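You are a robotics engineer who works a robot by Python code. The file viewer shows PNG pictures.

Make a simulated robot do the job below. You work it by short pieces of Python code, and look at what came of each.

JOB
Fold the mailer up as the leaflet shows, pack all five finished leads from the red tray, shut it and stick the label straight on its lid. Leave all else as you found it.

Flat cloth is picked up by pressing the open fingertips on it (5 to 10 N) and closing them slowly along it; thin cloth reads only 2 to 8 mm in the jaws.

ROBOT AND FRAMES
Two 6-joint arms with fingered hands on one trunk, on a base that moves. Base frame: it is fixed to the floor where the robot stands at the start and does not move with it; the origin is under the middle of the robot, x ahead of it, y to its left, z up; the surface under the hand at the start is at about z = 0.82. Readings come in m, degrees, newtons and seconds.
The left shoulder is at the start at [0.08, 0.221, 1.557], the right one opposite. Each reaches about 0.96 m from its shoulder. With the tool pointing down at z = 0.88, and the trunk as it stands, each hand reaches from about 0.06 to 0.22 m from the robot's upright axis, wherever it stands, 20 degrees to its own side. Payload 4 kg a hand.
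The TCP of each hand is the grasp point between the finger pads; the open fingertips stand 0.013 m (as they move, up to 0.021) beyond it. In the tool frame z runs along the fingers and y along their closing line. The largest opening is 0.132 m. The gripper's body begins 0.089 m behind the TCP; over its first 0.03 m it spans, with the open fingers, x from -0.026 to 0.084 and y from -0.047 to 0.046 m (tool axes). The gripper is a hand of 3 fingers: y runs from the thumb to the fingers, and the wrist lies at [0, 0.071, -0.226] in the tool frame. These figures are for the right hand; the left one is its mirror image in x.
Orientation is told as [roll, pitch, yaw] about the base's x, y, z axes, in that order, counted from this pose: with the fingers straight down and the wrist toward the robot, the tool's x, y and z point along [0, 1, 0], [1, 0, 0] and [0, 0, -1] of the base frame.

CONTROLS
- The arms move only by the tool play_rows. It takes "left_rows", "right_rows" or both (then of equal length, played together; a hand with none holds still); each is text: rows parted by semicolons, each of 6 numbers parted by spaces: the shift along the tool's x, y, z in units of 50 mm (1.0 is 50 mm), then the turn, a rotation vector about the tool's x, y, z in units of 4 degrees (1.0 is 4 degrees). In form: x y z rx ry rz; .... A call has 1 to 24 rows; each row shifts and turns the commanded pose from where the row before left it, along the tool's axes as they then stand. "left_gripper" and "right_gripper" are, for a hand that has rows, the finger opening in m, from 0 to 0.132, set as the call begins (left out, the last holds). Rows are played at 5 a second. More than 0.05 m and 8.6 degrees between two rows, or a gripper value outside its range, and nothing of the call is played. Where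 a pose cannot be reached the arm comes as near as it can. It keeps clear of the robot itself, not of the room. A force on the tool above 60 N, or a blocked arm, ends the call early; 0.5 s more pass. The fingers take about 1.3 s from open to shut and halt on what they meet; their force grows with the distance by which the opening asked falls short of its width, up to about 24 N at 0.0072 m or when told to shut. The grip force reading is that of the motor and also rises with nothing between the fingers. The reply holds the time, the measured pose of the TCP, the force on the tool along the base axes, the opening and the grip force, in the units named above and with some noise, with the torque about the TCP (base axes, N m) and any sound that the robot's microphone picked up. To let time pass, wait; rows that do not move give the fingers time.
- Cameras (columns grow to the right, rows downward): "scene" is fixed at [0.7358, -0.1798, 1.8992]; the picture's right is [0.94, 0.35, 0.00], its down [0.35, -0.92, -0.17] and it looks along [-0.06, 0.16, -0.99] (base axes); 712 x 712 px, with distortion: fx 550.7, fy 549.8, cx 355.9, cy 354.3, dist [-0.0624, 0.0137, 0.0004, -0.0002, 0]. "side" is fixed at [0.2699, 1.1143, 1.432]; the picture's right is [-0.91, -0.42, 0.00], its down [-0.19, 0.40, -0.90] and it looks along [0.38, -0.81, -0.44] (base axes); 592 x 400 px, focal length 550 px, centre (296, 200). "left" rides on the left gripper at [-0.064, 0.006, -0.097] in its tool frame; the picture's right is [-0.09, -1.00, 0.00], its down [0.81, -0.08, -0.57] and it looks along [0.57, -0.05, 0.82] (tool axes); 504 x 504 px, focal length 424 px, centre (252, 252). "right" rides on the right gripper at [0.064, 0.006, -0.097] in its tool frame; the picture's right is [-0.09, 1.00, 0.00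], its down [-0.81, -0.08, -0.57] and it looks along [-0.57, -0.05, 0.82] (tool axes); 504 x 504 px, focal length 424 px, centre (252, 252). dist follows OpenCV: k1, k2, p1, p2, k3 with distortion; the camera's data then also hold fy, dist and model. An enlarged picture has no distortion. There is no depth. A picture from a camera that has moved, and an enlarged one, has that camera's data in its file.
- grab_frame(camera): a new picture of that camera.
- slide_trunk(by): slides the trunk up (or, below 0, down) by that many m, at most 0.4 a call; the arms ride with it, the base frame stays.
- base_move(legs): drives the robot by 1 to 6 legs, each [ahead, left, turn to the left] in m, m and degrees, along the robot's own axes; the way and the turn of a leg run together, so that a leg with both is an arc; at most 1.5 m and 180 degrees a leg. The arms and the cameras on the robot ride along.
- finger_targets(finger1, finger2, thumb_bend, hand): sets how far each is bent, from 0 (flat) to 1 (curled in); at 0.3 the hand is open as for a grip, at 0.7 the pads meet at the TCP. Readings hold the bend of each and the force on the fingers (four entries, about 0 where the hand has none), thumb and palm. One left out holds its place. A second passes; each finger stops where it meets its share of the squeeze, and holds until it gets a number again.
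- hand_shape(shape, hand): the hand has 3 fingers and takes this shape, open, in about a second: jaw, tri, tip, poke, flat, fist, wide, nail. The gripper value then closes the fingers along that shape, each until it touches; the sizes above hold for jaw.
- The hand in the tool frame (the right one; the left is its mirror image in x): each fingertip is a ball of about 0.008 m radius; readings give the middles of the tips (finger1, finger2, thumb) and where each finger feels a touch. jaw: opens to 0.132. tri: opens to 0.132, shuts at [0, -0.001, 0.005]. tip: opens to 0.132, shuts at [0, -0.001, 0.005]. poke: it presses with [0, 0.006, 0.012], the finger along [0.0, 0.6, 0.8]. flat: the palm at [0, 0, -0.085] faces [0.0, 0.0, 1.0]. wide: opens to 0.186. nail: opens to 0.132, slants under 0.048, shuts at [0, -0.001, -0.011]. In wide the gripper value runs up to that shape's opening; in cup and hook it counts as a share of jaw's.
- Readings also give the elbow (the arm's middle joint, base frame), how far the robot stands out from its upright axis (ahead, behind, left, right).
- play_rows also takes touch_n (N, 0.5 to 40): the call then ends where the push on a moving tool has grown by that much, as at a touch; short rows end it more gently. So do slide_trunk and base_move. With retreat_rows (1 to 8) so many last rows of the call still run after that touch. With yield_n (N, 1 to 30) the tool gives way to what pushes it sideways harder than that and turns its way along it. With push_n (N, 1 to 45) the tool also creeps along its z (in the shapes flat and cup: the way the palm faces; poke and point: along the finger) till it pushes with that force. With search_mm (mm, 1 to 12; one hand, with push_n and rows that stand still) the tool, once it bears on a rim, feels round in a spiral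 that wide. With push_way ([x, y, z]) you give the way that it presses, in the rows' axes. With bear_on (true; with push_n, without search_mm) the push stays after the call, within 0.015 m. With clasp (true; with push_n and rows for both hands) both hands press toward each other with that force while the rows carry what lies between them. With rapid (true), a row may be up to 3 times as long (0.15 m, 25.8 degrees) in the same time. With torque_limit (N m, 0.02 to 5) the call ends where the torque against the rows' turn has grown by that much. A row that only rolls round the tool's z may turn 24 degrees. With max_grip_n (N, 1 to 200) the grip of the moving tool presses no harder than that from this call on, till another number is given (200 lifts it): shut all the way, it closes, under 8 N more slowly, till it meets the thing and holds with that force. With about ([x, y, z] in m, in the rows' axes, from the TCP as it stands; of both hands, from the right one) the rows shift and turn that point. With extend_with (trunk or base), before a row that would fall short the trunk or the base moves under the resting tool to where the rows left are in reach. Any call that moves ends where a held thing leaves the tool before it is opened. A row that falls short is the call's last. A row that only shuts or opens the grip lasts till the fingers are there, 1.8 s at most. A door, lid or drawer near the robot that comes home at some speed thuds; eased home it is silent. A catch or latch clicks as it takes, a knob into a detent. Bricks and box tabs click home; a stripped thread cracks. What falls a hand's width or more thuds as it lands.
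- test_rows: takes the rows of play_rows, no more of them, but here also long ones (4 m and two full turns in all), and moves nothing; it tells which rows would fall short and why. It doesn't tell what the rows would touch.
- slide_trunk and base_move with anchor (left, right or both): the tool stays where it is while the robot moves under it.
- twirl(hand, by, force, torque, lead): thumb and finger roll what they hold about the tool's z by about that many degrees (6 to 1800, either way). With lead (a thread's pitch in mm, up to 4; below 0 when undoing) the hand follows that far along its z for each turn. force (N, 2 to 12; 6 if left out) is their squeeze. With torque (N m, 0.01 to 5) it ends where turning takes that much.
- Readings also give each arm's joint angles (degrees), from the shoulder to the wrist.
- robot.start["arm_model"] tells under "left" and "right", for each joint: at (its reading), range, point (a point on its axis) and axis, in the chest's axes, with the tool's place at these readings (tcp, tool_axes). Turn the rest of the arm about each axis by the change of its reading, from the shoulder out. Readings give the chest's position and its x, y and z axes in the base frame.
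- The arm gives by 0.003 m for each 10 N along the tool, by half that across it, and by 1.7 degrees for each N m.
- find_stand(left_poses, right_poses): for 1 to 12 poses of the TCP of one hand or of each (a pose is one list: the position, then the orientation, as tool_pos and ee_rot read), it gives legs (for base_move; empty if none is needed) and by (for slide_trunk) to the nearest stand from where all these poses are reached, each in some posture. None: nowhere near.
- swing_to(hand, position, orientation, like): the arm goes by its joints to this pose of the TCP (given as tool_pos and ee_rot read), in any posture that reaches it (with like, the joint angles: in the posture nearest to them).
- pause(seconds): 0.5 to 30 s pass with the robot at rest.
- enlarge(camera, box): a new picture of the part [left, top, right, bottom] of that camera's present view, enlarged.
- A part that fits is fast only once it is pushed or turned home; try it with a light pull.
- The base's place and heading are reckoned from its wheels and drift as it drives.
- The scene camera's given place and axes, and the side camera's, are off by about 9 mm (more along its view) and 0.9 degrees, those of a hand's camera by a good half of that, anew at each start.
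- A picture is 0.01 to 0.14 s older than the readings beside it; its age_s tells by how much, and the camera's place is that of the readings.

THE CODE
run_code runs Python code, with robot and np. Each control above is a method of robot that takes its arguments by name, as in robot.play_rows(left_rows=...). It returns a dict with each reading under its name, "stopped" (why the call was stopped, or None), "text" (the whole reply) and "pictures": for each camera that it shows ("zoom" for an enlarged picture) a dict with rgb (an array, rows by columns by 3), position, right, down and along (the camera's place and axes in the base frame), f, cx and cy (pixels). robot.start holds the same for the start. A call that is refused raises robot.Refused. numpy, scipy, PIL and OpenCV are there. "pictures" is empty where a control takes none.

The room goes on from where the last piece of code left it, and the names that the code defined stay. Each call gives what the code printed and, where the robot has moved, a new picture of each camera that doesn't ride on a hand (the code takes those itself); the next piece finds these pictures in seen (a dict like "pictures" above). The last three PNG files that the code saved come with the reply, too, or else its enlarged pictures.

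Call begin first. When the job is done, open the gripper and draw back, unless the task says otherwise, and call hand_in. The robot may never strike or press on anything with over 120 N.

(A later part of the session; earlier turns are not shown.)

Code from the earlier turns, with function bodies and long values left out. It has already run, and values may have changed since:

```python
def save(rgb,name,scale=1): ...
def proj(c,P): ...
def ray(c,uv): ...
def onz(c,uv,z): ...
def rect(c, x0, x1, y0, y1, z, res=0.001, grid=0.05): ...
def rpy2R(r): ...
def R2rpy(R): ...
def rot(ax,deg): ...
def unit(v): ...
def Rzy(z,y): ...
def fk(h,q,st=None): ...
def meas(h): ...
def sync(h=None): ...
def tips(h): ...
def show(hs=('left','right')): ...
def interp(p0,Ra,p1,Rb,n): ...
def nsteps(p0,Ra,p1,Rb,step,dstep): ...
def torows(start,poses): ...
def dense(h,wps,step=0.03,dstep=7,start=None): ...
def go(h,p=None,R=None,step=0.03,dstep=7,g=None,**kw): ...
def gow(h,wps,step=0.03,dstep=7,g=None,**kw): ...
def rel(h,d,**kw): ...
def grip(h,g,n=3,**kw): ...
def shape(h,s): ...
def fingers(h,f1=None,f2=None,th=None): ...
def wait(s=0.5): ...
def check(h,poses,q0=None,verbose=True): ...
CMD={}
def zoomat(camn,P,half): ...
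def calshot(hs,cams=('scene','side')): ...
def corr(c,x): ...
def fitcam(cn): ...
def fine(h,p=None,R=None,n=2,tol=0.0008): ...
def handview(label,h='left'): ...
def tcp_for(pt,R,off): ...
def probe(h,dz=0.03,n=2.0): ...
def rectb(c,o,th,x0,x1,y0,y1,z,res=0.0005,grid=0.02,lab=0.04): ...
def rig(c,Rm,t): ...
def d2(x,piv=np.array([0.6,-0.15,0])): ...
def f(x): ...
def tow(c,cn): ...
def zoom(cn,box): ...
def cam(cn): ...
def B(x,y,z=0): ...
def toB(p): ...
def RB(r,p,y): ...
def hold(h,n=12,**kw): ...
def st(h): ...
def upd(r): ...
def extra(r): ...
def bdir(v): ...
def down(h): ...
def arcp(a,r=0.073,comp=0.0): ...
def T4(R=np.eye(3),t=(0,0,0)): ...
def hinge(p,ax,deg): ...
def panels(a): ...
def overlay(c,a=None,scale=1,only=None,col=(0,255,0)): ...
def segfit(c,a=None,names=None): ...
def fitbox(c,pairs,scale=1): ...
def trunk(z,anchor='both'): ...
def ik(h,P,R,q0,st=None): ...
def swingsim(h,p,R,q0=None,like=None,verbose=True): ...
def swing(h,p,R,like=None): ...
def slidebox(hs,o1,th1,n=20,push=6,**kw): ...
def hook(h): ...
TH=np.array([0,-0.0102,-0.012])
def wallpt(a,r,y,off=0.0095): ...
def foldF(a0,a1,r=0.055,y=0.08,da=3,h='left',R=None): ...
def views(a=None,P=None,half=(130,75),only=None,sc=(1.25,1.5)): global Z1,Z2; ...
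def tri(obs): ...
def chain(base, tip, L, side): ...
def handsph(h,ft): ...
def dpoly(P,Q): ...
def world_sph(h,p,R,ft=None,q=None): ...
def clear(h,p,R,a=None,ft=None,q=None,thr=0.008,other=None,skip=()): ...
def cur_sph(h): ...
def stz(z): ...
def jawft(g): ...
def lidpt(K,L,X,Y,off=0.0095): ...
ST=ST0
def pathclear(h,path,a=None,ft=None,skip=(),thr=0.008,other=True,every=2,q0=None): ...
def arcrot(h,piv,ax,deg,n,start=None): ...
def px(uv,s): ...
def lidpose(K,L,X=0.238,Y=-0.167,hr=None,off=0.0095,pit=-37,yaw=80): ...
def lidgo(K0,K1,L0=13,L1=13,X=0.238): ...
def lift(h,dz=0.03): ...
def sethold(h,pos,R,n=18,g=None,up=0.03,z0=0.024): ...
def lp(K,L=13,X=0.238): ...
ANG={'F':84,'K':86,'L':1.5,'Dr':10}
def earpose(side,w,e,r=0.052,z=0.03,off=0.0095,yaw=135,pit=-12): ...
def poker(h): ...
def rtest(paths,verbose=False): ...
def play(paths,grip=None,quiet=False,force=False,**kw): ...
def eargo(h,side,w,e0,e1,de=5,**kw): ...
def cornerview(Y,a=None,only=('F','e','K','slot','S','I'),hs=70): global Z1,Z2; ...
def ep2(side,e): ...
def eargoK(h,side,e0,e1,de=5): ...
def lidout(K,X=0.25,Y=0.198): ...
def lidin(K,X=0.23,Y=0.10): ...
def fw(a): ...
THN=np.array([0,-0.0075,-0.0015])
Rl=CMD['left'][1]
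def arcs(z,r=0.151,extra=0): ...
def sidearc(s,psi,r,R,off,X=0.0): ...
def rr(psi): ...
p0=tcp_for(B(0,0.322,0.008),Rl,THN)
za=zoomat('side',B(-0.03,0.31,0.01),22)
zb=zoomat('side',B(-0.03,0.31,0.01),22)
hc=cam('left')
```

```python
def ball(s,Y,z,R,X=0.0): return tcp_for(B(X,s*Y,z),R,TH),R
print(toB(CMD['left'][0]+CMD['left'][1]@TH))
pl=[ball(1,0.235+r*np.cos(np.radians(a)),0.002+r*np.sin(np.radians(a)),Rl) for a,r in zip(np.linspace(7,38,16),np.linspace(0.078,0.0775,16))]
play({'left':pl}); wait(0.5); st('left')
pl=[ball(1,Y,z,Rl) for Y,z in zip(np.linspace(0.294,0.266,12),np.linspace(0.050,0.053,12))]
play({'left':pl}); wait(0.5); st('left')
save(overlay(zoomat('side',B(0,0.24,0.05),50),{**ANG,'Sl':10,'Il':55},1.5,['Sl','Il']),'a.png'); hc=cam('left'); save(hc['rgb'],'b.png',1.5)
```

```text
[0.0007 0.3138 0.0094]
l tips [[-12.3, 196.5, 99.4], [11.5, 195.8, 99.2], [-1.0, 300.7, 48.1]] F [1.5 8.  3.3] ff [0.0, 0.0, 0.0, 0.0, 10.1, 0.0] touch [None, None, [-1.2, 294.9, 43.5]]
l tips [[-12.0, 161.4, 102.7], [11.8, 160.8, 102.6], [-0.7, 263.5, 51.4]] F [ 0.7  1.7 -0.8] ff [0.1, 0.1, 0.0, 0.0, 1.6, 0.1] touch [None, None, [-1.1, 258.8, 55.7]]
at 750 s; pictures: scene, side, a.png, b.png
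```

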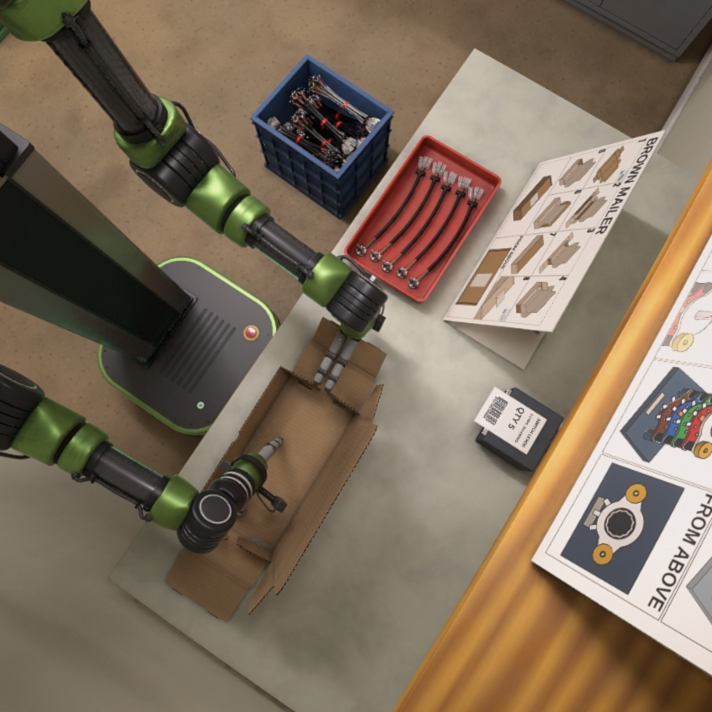

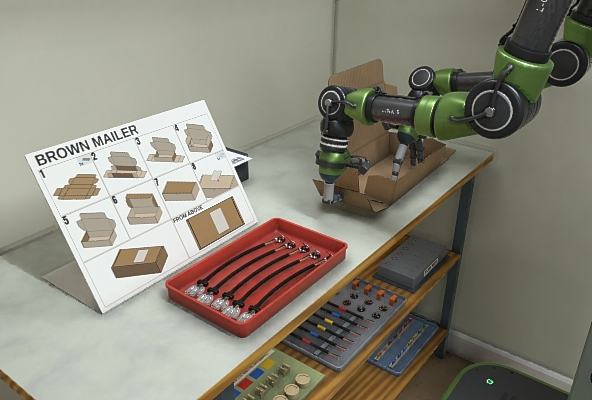

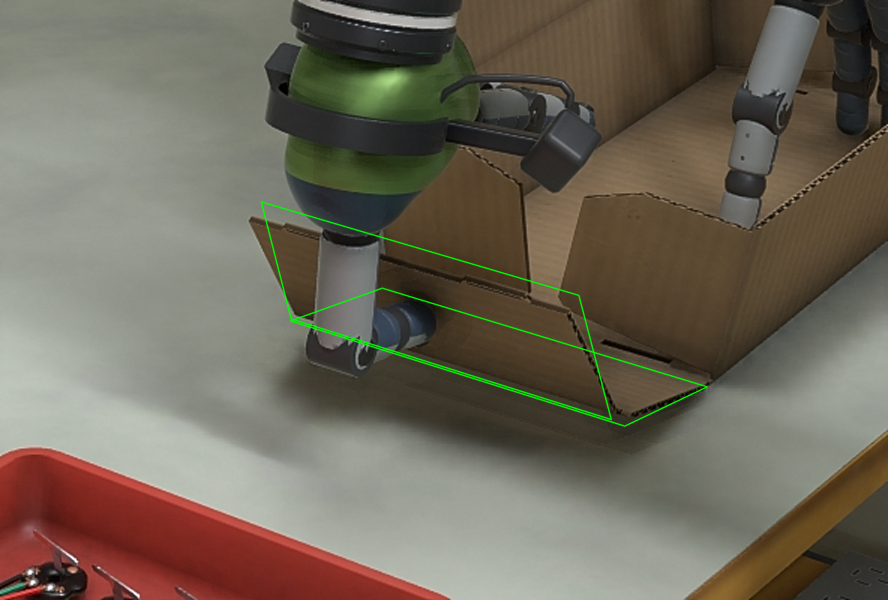

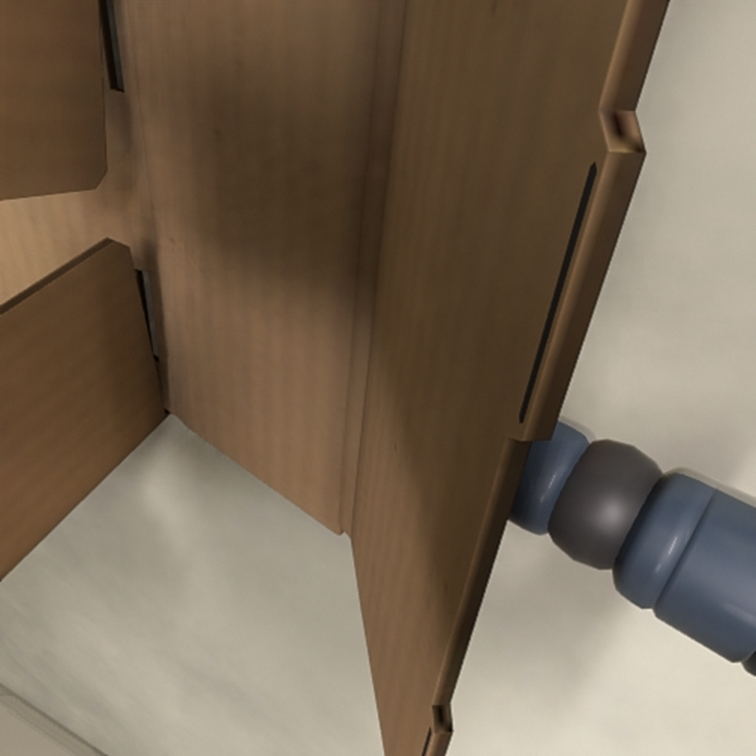

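```python
def sidego(h,s,a0,a1,r0,r1,R,n=None):
    n=n or int(np.ceil(abs(a1-a0)/3))
    pl=[sidearc(s,a,r,R,TH) for a,r in zip(np.linspace(a0,a1,n+1)[1:],np.linspace(r0,r1,n+1)[1:])]
    play({h:pl+[pl[-1]]*3}); print(a1,ST[h+'_mean force'],end=' '); st(h)
sidego('left',1,25,55,0.118,0.120,Rl); sidego('left',1,55,80,0.120,0.122,Rl)
za=overlay(zoomat('side',B(0,0.17,0.07),55),{**ANG,'Sl':72,'Il':30},1.5,['Sl','Il'])
sidego('left',1,80,100,0.122,0.124,Rl)
zb=overlay(zoomat('side',B(0,0.17,0.07),55),{**ANG,'Sl':90,'Il':35},1.5,['Sl','Il'])
save(np.vstack([za,zb]),'a.png'); hc=cam('left'); hr=cam('right'); save(np.hstack([hc['rgb'],hr['rgb']]),'b.png',1.3)
```

```text
55 [-0.36, 1.07, -0.43] l tips [[-10.8, 122.4, 147.8], [13.0, 121.8, 147.7], [0.5, 225.0, 95.8]] F [-0.4  2.3 -0.4] ff [0.0, 0.0, 0.1, 0.0, 1.2, 0.0] touch [None, None, [0.4, 217.0, 96.5]]
80 [0.21, 1.16, 0.15] l tips [[-12.9, 76.1, 171.8], [10.9, 75.4, 171.7], [-1.3, 178.7, 119.8]] F [1.4 1.3 0.5] ff [0.0, 0.1, 0.0, 0.0, 0.9, 0.2] touch [None, None, [-5.1, 172.5, 111.3]]
100 [0.13, 1.73, 0.54] l tips [[-12.3, 33.3, 173.1], [11.5, 32.6, 173.0], [-0.8, 135.8, 121.9]] F [-0.   1.7 -0.4] ff [0.1, 0.1, 0.0, 0.0, 1.4, 0.1] touch [None, None, [-5.8, 128.6, 113.4]]
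at 758 s; pictures: scene, side, a.png, b.png
```

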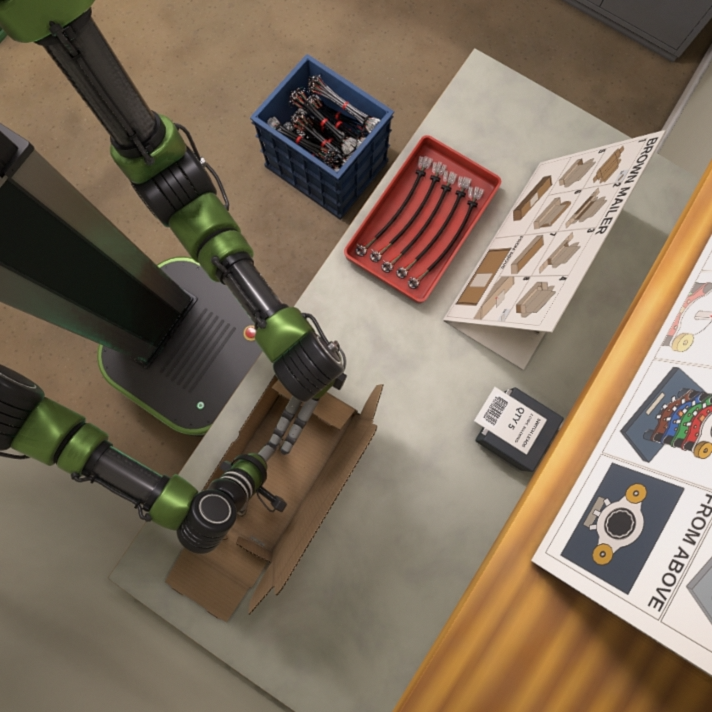

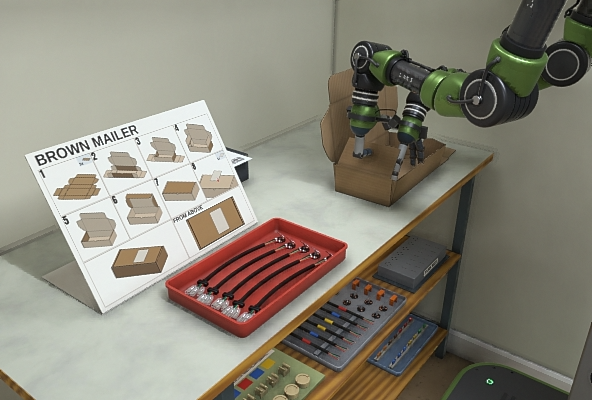

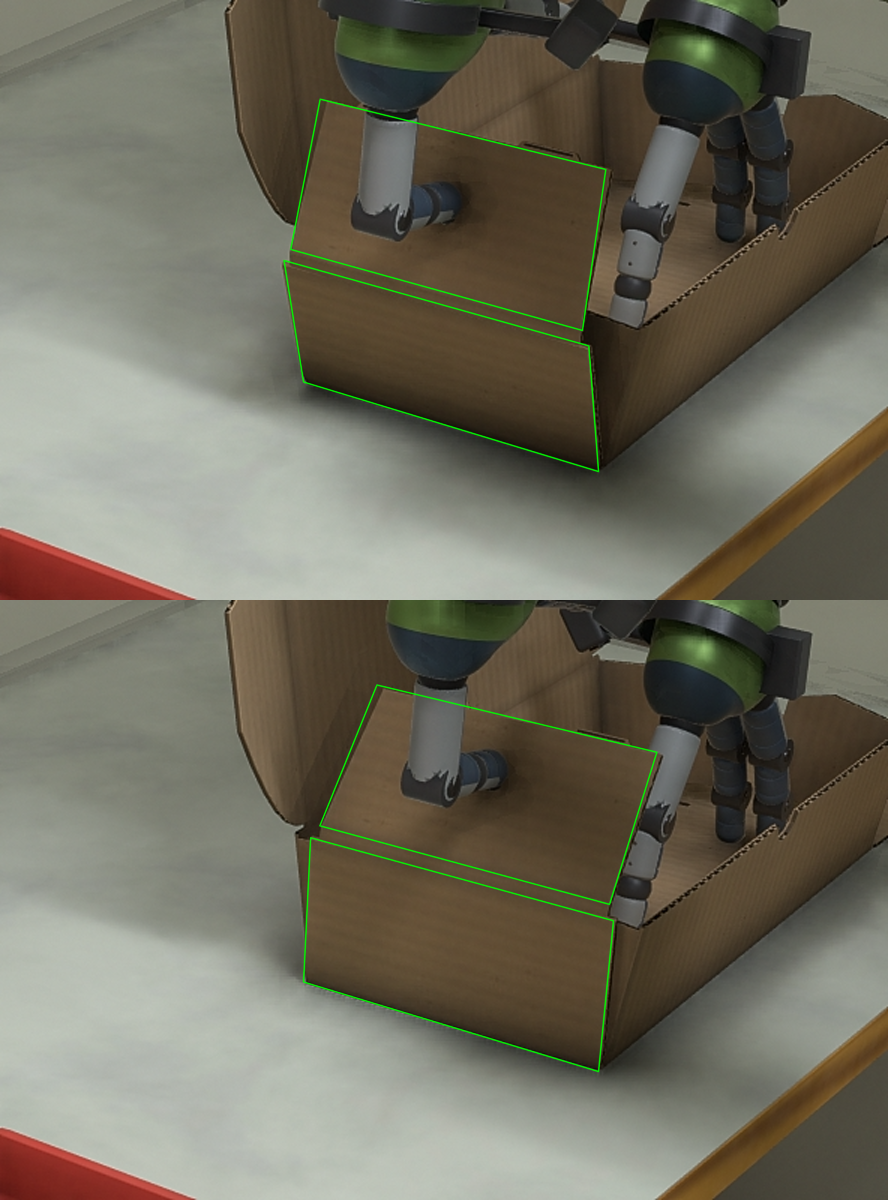

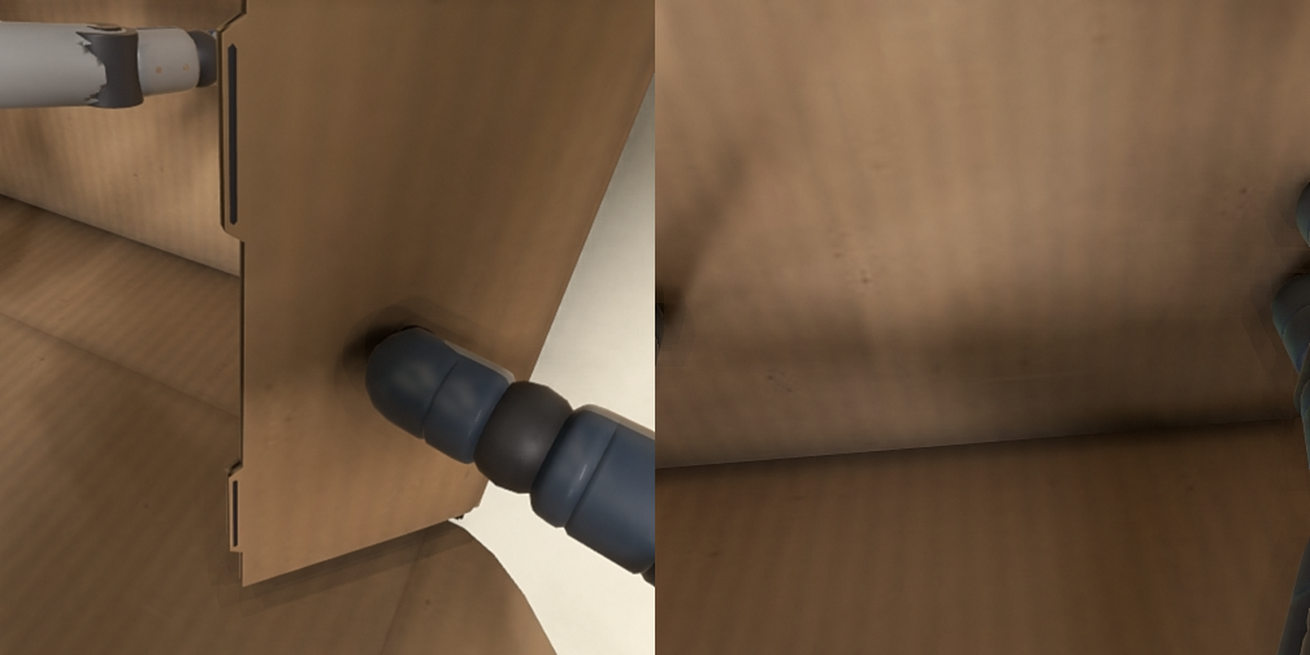

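```python
import inspect
ANG['Sl']=90; ANG['Il']=34
st('left'); st('right'); show()
print(ST['left_shape'],ST['left_bend'],ST['left_fingertips'],TH,THN)
cornerview(0.12,hs=90)
save(cam('scene')['rgb'],'c.png',1.3)
```

```text
l tips [[-12.3, 33.3, 173.1], [11.5, 32.6, 173.0], [-0.8, 135.8, 121.9]] F [-0.   1.7 -0.4] ff [0.1, 0.1, 0.0, 0.0, 1.4, 0.1] touch [None, None, [-5.8, 128.6, 113.4]]
r tips [[-12.3, -121.2, 9.7], [-35.7, -120.9, 9.1], [-24.1, 28.4, 9.4]] F [-2.   1.1 29.2] ff [7.9, 9.2, 0.0, 0.1, 12.3, 0.0] touch [[-13.5, -122.1, 3.6], [-35.9, -125.6, 3.4], [-25.1, 27.6, 3.9]]
left p [0.4994 0.0325 0.9362] rpy [0.7, -25.9, -87.6] F [-0.08, 1.72, -0.4] gap 0.1003 gf 1.2 ff [0.1, 0.1, 0.0, 0.0, 1.4, 0.1] q [-19.9, 9.5, 0.0, 86.7, -13.5, -100.9, -69.2]
right p [ 0.4815 -0.136   0.834 ] rpy [0.4, -0.3, -87.8] F [-2.06, 0.98, 29.2] gap 0.1316 gf 0.0 ff [7.9, 9.2, 0.0, 0.1, 12.3, 0.0] q [-2.4, 5.9, 0.0, 72.7, 40.4, -80.8, 82.7]
fingers [0.0, 0.0, 0.57] [[-0.0122, 0.1034, -0.0132], [0.0116, 0.1041, -0.0124], [0.0, -0.0111, -0.0117]] [ 0.     -0.0102 -0.012 ] [ 0.     -0.0075 -0.0015]
at 758 s; pictures: a.png, b.png, c.png
```

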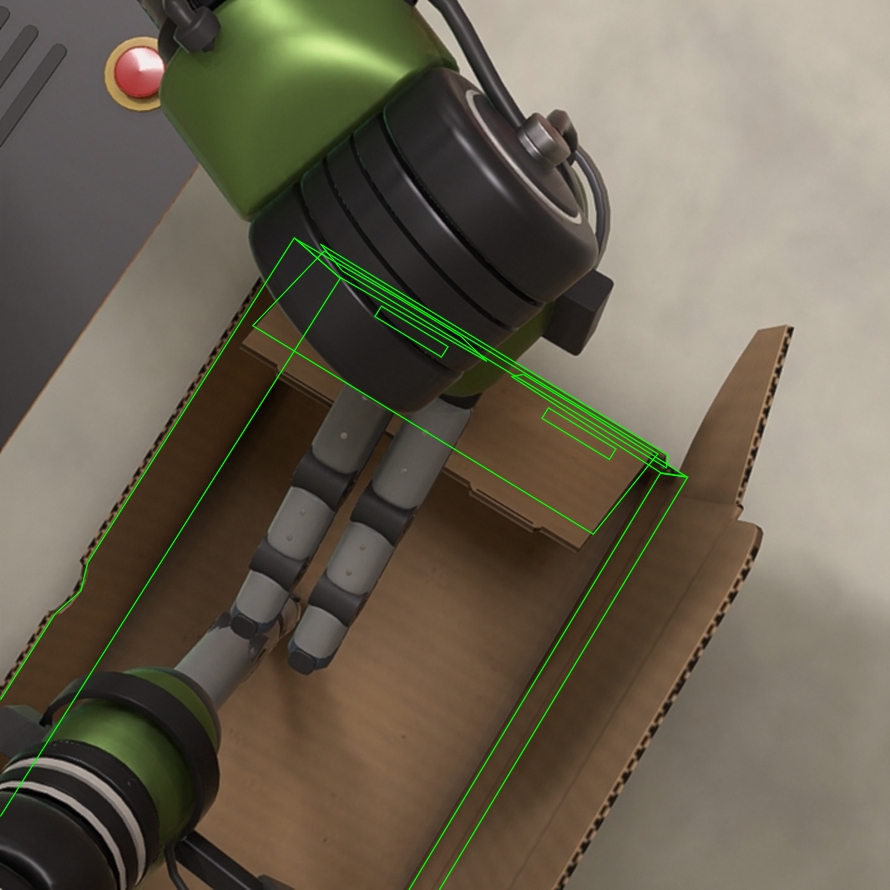

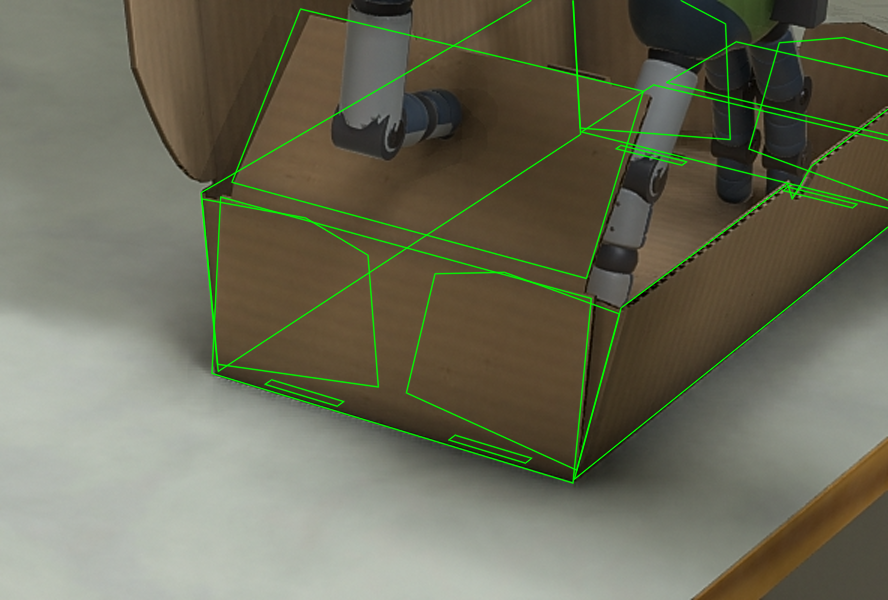

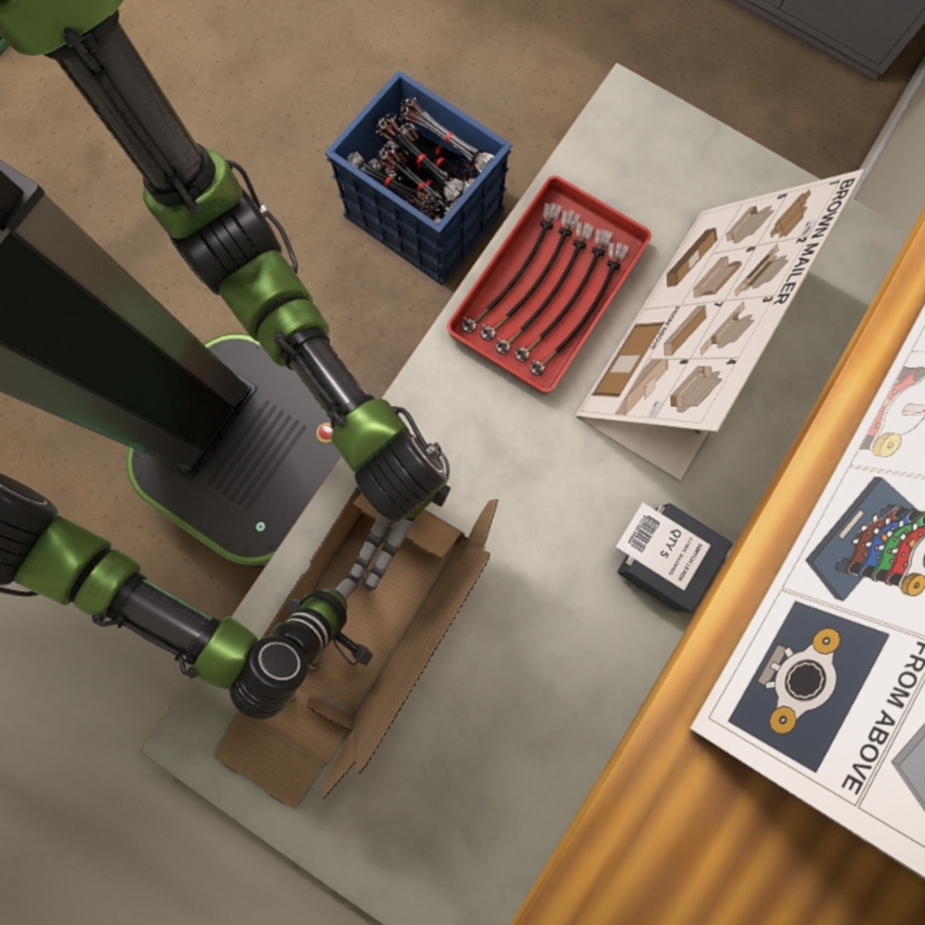

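```python
def ipt(s,phi,r,off=0.010,X=0.0,sh=0.005,zh=0.078):
    a=np.radians(phi); return B(X,s*(0.158-(sh+r*np.sin(a)-off*np.cos(a))),zh+r*np.cos(a)+off*np.sin(a))
def igo(h,s,a0,a1,r0,r1,R,off=TH):
    n=int(np.ceil(abs(a1-a0)/4))
    pl=[(tcp_for(ipt(s,a,r),R,off),R) for a,r in zip(np.linspace(a0,a1,n+1)[1:],np.linspace(r0,r1,n+1)[1:])]
    play({h:pl+[pl[-1]]*3},quiet=True); print(a1,ST[h+'_mean force'],end=' '); st(h)
igo('left',1,35,60,0.045,0.042,Rl)
igo('left',1,60,85,0.042,0.039,Rl)
ANG['Il']=85
cornerview(0.12,hs=90)
```

```text
60 [0.06, 1.93, 2.33] l tips [[-10.9, 17.3, 156.4], [12.9, 16.6, 156.2], [1.2, 118.8, 106.2]] F [0.8 1.8 2.1] ff [0.0, 0.0, 0.1, 0.0, 2.6, 0.0] touch [None, None, [-4.4, 113.3, 98.3]]
85 [-0.48, 0.6, 2.86] l tips [[-10.9, 11.2, 140.3], [12.9, 10.6, 140.2], [-0.3, 112.1, 90.8]] F [-1.   0.7  2.6] ff [0.0, 0.1, 0.1, 0.0, 3.0, 0.1] touch [None, None, [0.2, 112.0, 81.5]]
at 762 s; pictures: scene, side, a.png, b.png
```

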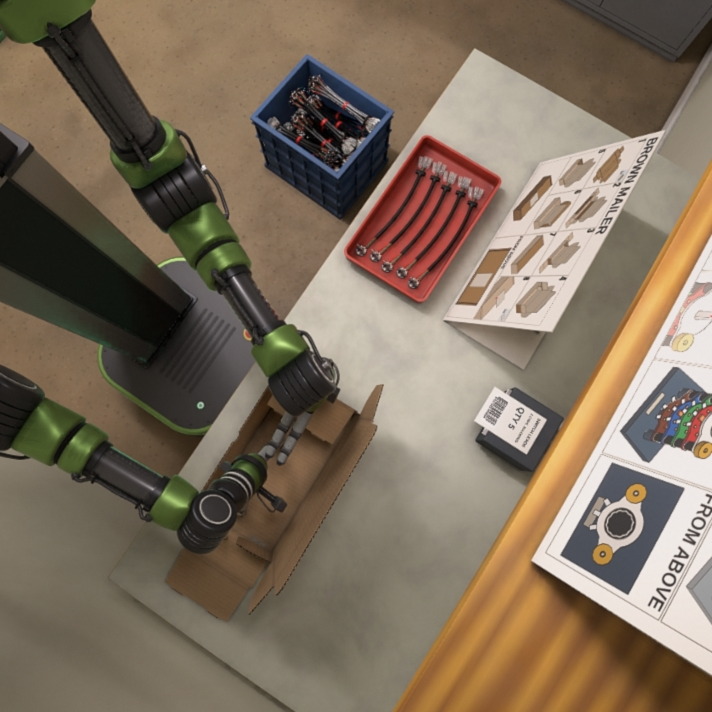

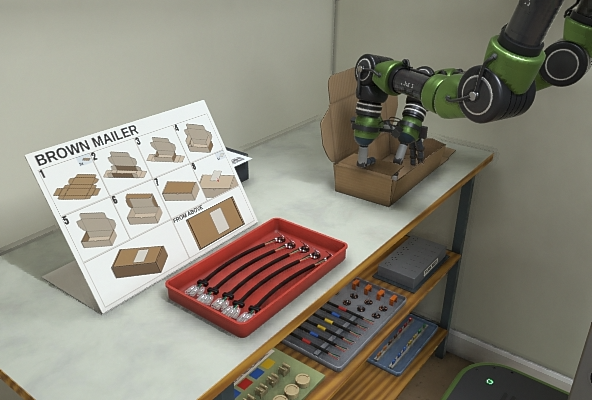

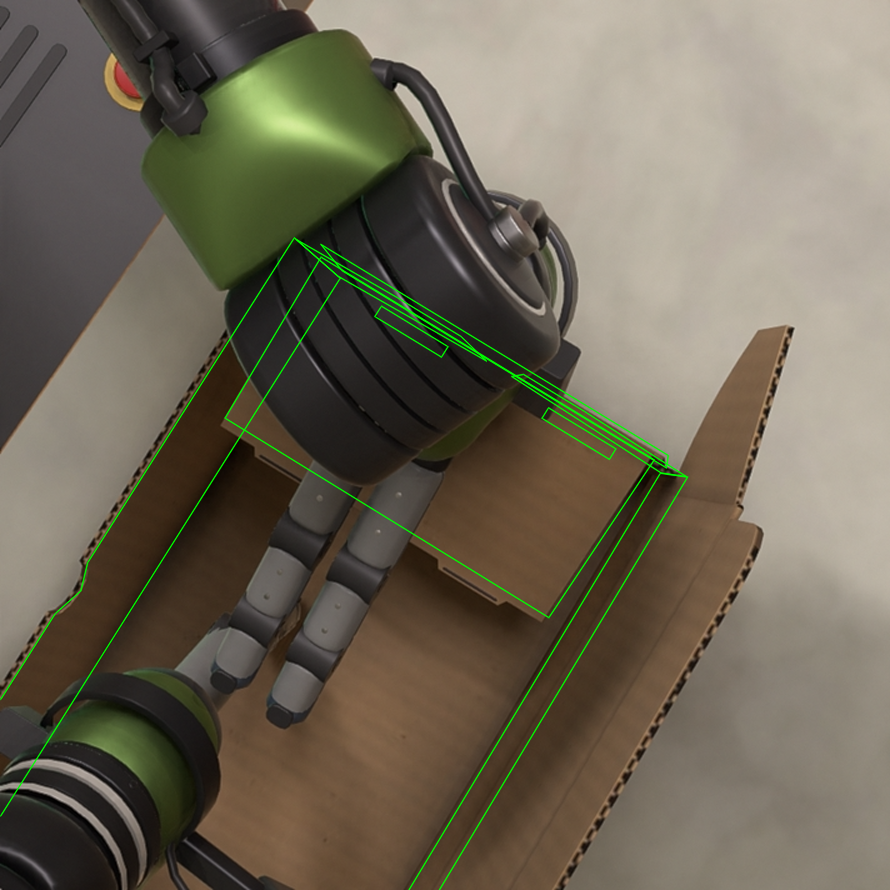

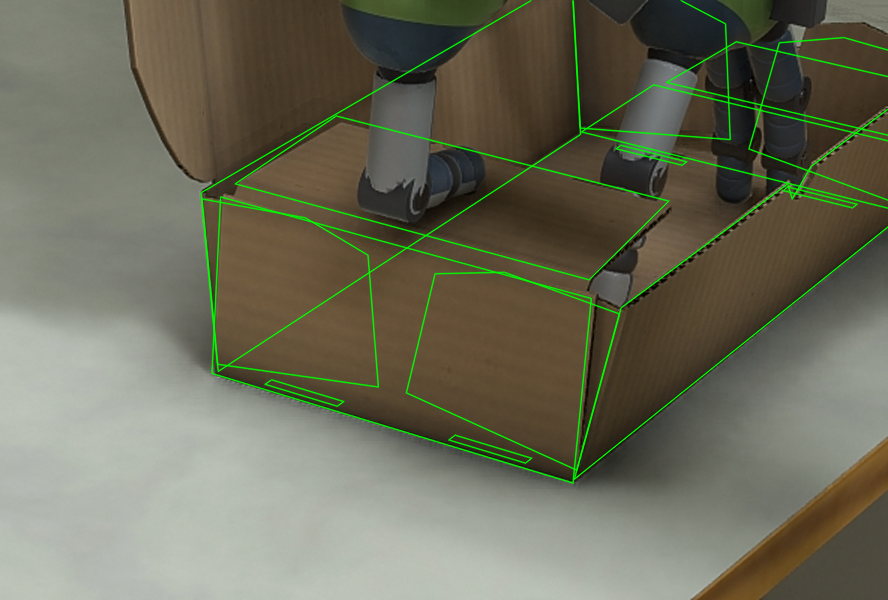

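```python
gow('left',[ball(1,0.125,0.105,Rl),ball(1,0.150,0.125,Rl),ball(1,0.180,0.140,Rl),ball(1,0.200,0.160,Rl),ball(1,0.215,0.190,Rl)],step=0.008)
wait(0.5); st('left')
ANG['Il']=50; ANG['Sl']=57
cornerview(0.16,hs=90)
```

```text
l tips [[-12.5, 112.1, 237.2], [11.3, 111.5, 237.1], [-0.5, 214.5, 185.8]] F [ 0.3 -0.7 -0.1] ff [0.0, 0.0, 0.0, 0.1, 0.0, 0.0] touch None
at 768 s; pictures: scene, side, a.png, b.png
```

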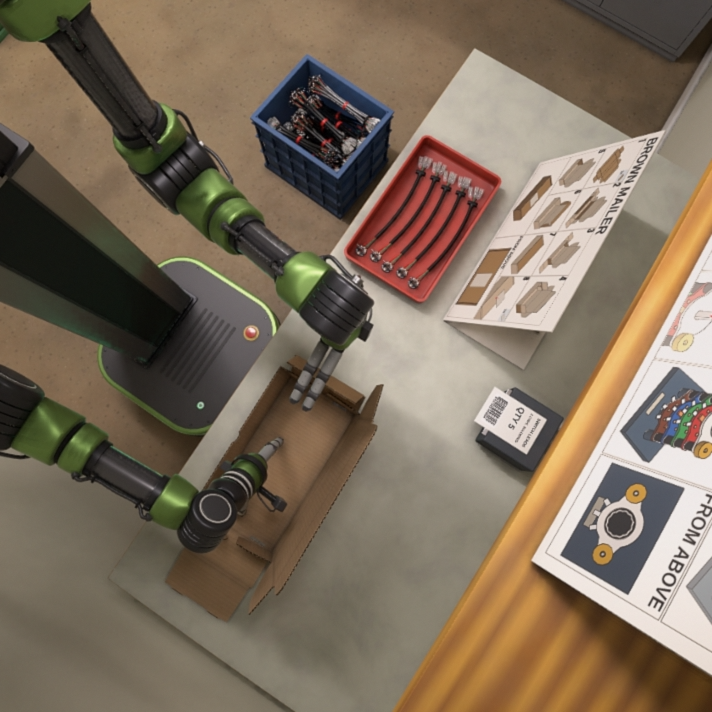

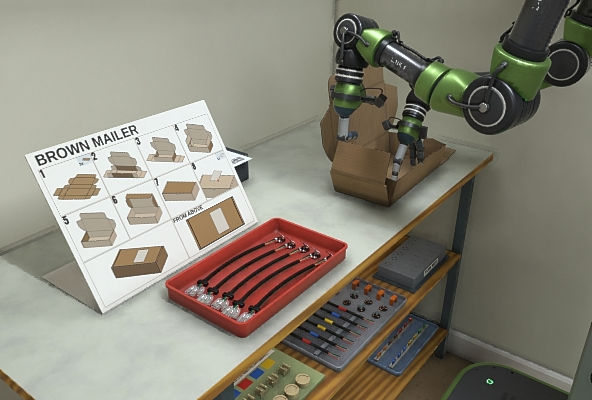

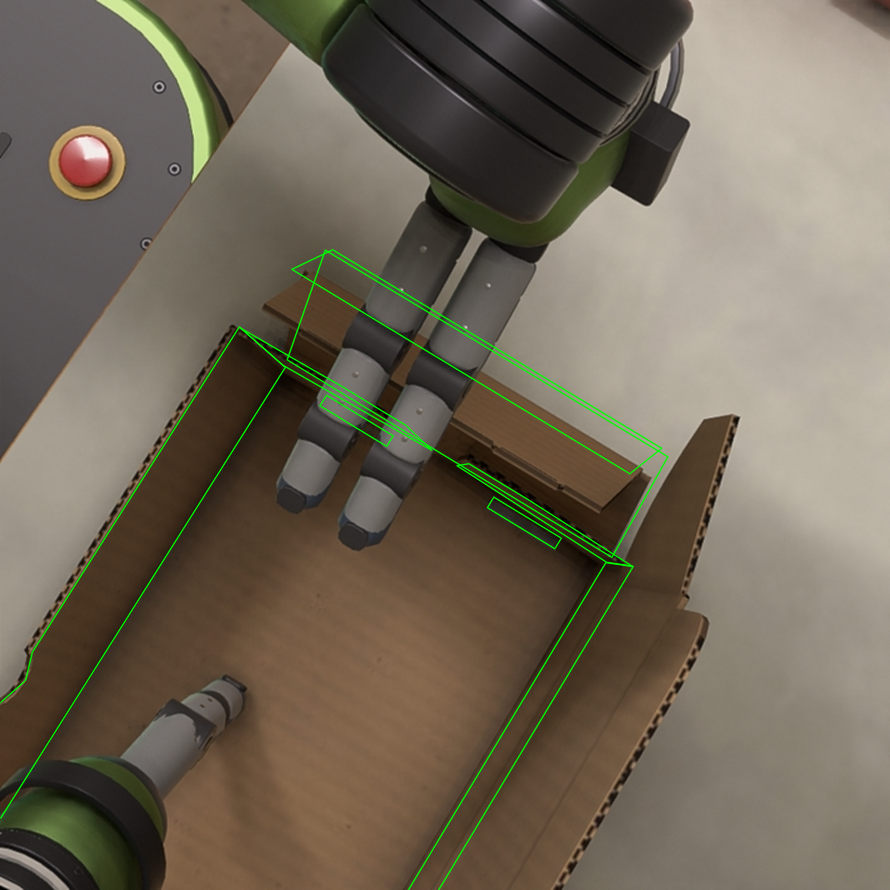

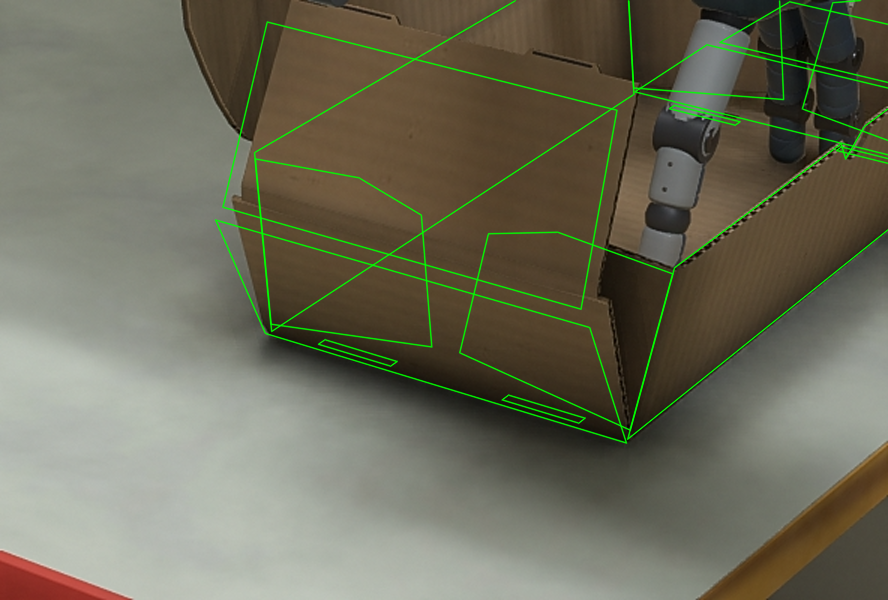

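```python
ANG['Il']=46; ANG['Sl']=68
shape('left','jaw'); grip('left',0.059,5,quiet=True); wait(0.5); print(ST['left_fingertips'],ST['left_finger_gap'])
def jawpose(s,N,Tm,X=0.0,zo=0.005):
    N=np.array(N)/1000; Tm=np.array(Tm)/1000; d=N-Tm; tilt=np.degrees(np.arctan2(d[1],d[0])); g=np.linalg.norm(d)-0.017
    R=RB(0,-tilt,-90*s); m=(N+Tm)/2
    return tcp_for(B(X,s*(0.158-m[0]),m[1]),R,[0,-0.0005,zo]),R,g,tilt
def Nphi(phi,r=55): a=np.radians(phi); return np.array([6.5+r*np.sin(a)-9.5*np.cos(a),76+r*np.cos(a)+9.5*np.sin(a)])
def zo_(phi): return np.interp(phi,[90,110,130,150,165,180],[60,55,45,33,25,21])
for phi in [90,100,110,120,130,140,150,158,166,173,180]:
    p,R,g,t=jawpose(1,Nphi(phi),[-9.5,zo_(phi)]); print(phi,Nphi(phi).round(1),round(g*1000,1),round(t,1))
d0=Nphi(90)-[-9.5,60]
def apath(s,Ns): return [jawpose(s,N,np.array(N)-d0)[:2] for N in Ns]
pl=apath(1,[(-35,175),(-28,140),(-12,130),(15,127),Nphi(50),Nphi(70),Nphi(90)])+[jawpose(1,Nphi(phi),[-9.5,zo_(phi)])[:2] for phi in (110,130,150,180)]
check('left',pl)
pathclear('left',dense('left',pl),ANG,jawft(0.059),skip=('Sl','Il'))
cornerview(0.16,hs=90)
```

```text
[[-0.0117, 0.0369, 0.0047], [0.0117, 0.0375, 0.0053], [0.0001, -0.0378, 0.0034]] 0.0584
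90 [61.5 85.5] 58.4 19.8
100 [62.3 75.8] 57.1 14.3
110 [61.4 66.1] 54.8 8.9
120 [58.9 56.7] 51.7 5.6
130 [54.7 47.9] 47.3 2.6
140 [49.1 40. ] 41.6 1.0
150 [42.2 33.1] 34.7 0.1
158 [35.9 28.6] 28.4 -0.2
166 [29.  24.9] 21.5 0.3
173 [22.6 22.6] 15.1 -0.5
180 [16. 21.] 8.5 0.0
check left err 0.0 qend [-28.  19.   0.  56. -34. -97. -58.] qmin [ -29.    7.    0.   56.  -34. -109.  -85.] qmax [ -9.  20.   0.  98. -19. -97. -58.]
path left err 0 qmin [ -29.    7.    0.   56.  -34. -110.  -84.] qmax [ -9.  20.   0.  99. -18. -97. -58.] {'thTIP/eFl': 8, 'thTIP/eKl': 8}
at 771 s; pictures: scene, side, a.png, b.png
```

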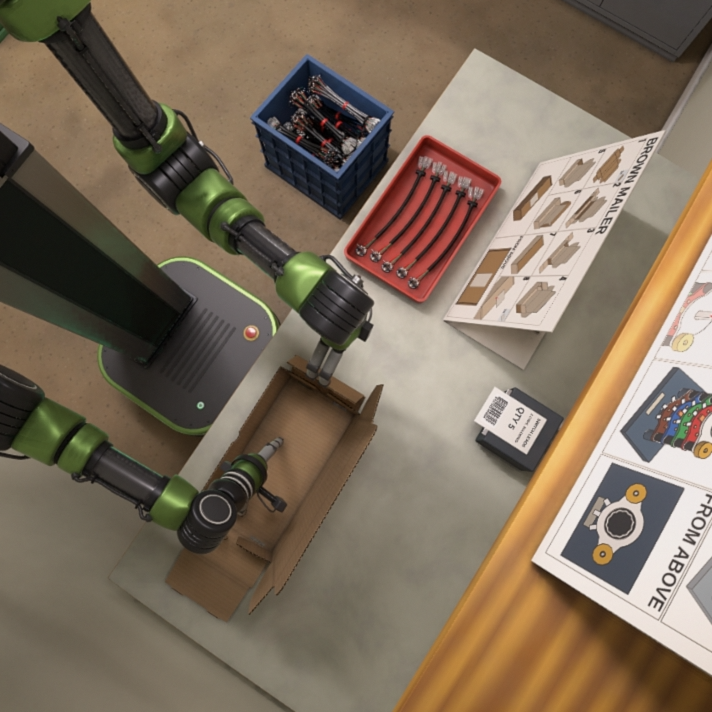

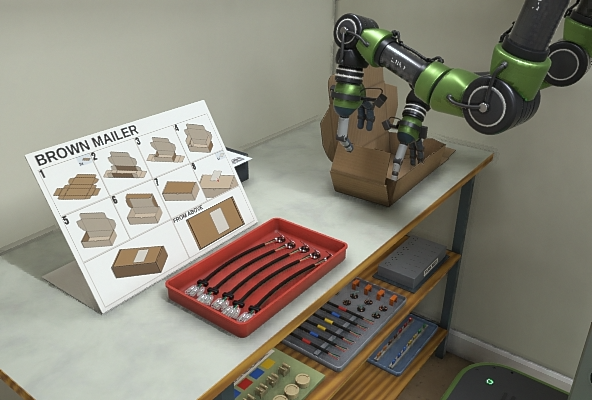

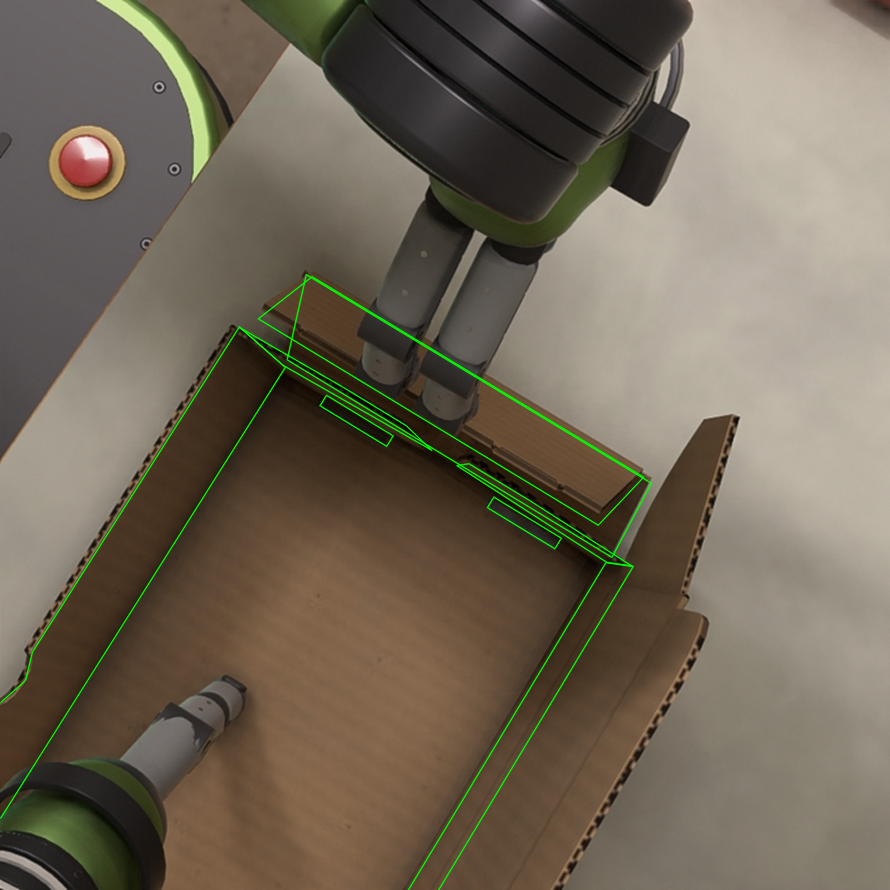

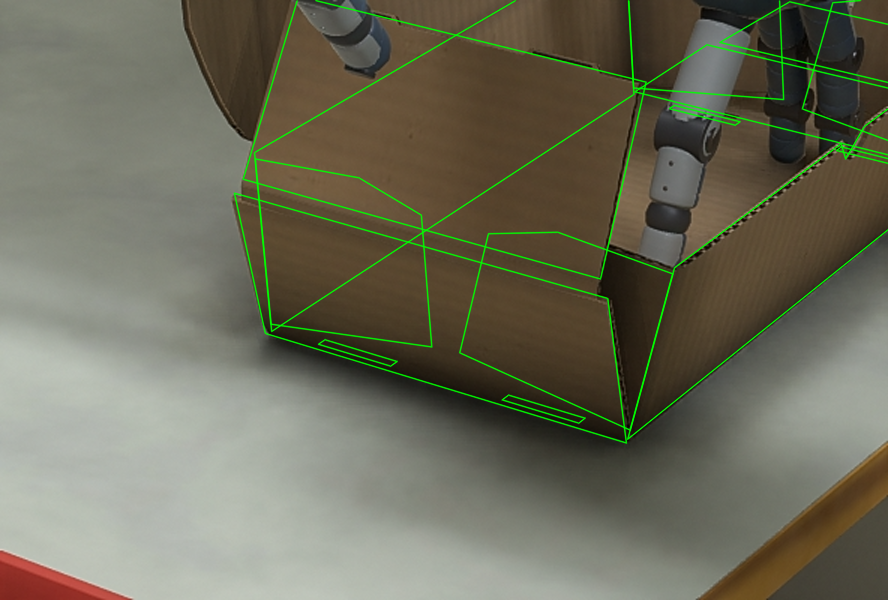

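```python
pl=apath(1,[(-35,180),(-32,142),(-18,131)])
gow('left',pl,step=0.012,quiet=True); fine('left'); st('left')
for Ns in ([(-5,129),(15,127)],[Nphi(50),Nphi(60),Nphi(70)],[Nphi(80),Nphi(90)]):
    d=dense('left',apath(1,Ns),step=0.004); play({'left':d+[d[-1]]*3},quiet=True); print(ST['left_mean force'],end=' '); st('left')
ANG['Il']=90; ANG['Sl']=90
cornerview(0.14,hs=90)
```

```text
l tips [[-14.0, 176.4, 131.9], [9.4, 175.6, 131.6], [-2.0, 247.1, 107.7]] F [ 0.3  0.  -0.4] ff [0.1, 0.0, 0.0, 0.0, 0.0, 0.0] touch None
[-0.18, 0.34, 0.07] l tips [[-12.8, 143.9, 126.3], [10.6, 143.1, 126.0], [-0.9, 214.6, 102.1]] F [0.2 0.5 0.2] ff [0.0, 0.4, 0.0, 0.0, 0.1, 0.0] touch [None, [11.9, 139.4, 116.6], None]
[0.13, 0.66, 0.93] l tips [[-11.4, 102.7, 103.0], [12.4, 101.6, 103.1], [0.5, 173.3, 78.7]] F [0.1 0.7 1. ] ff [1.1, 0.3, 0.0, 0.1, 0.1, 0.0] touch [[-12.1, 97.9, 94.9], [11.3, 97.2, 94.1], None]
[-0.24, 0.41, 1.71] l tips [[-11.4, 97.9, 86.8], [12.8, 97.1, 85.9], [0.6, 169.3, 62.4]] F [0.7 0.8 2. ] ff [0.0, 1.7, 0.1, 0.0, 0.0, 0.1] touch [None, [10.6, 93.6, 77.7], None]
at 785 s; pictures: scene, side, a.png, b.png
```

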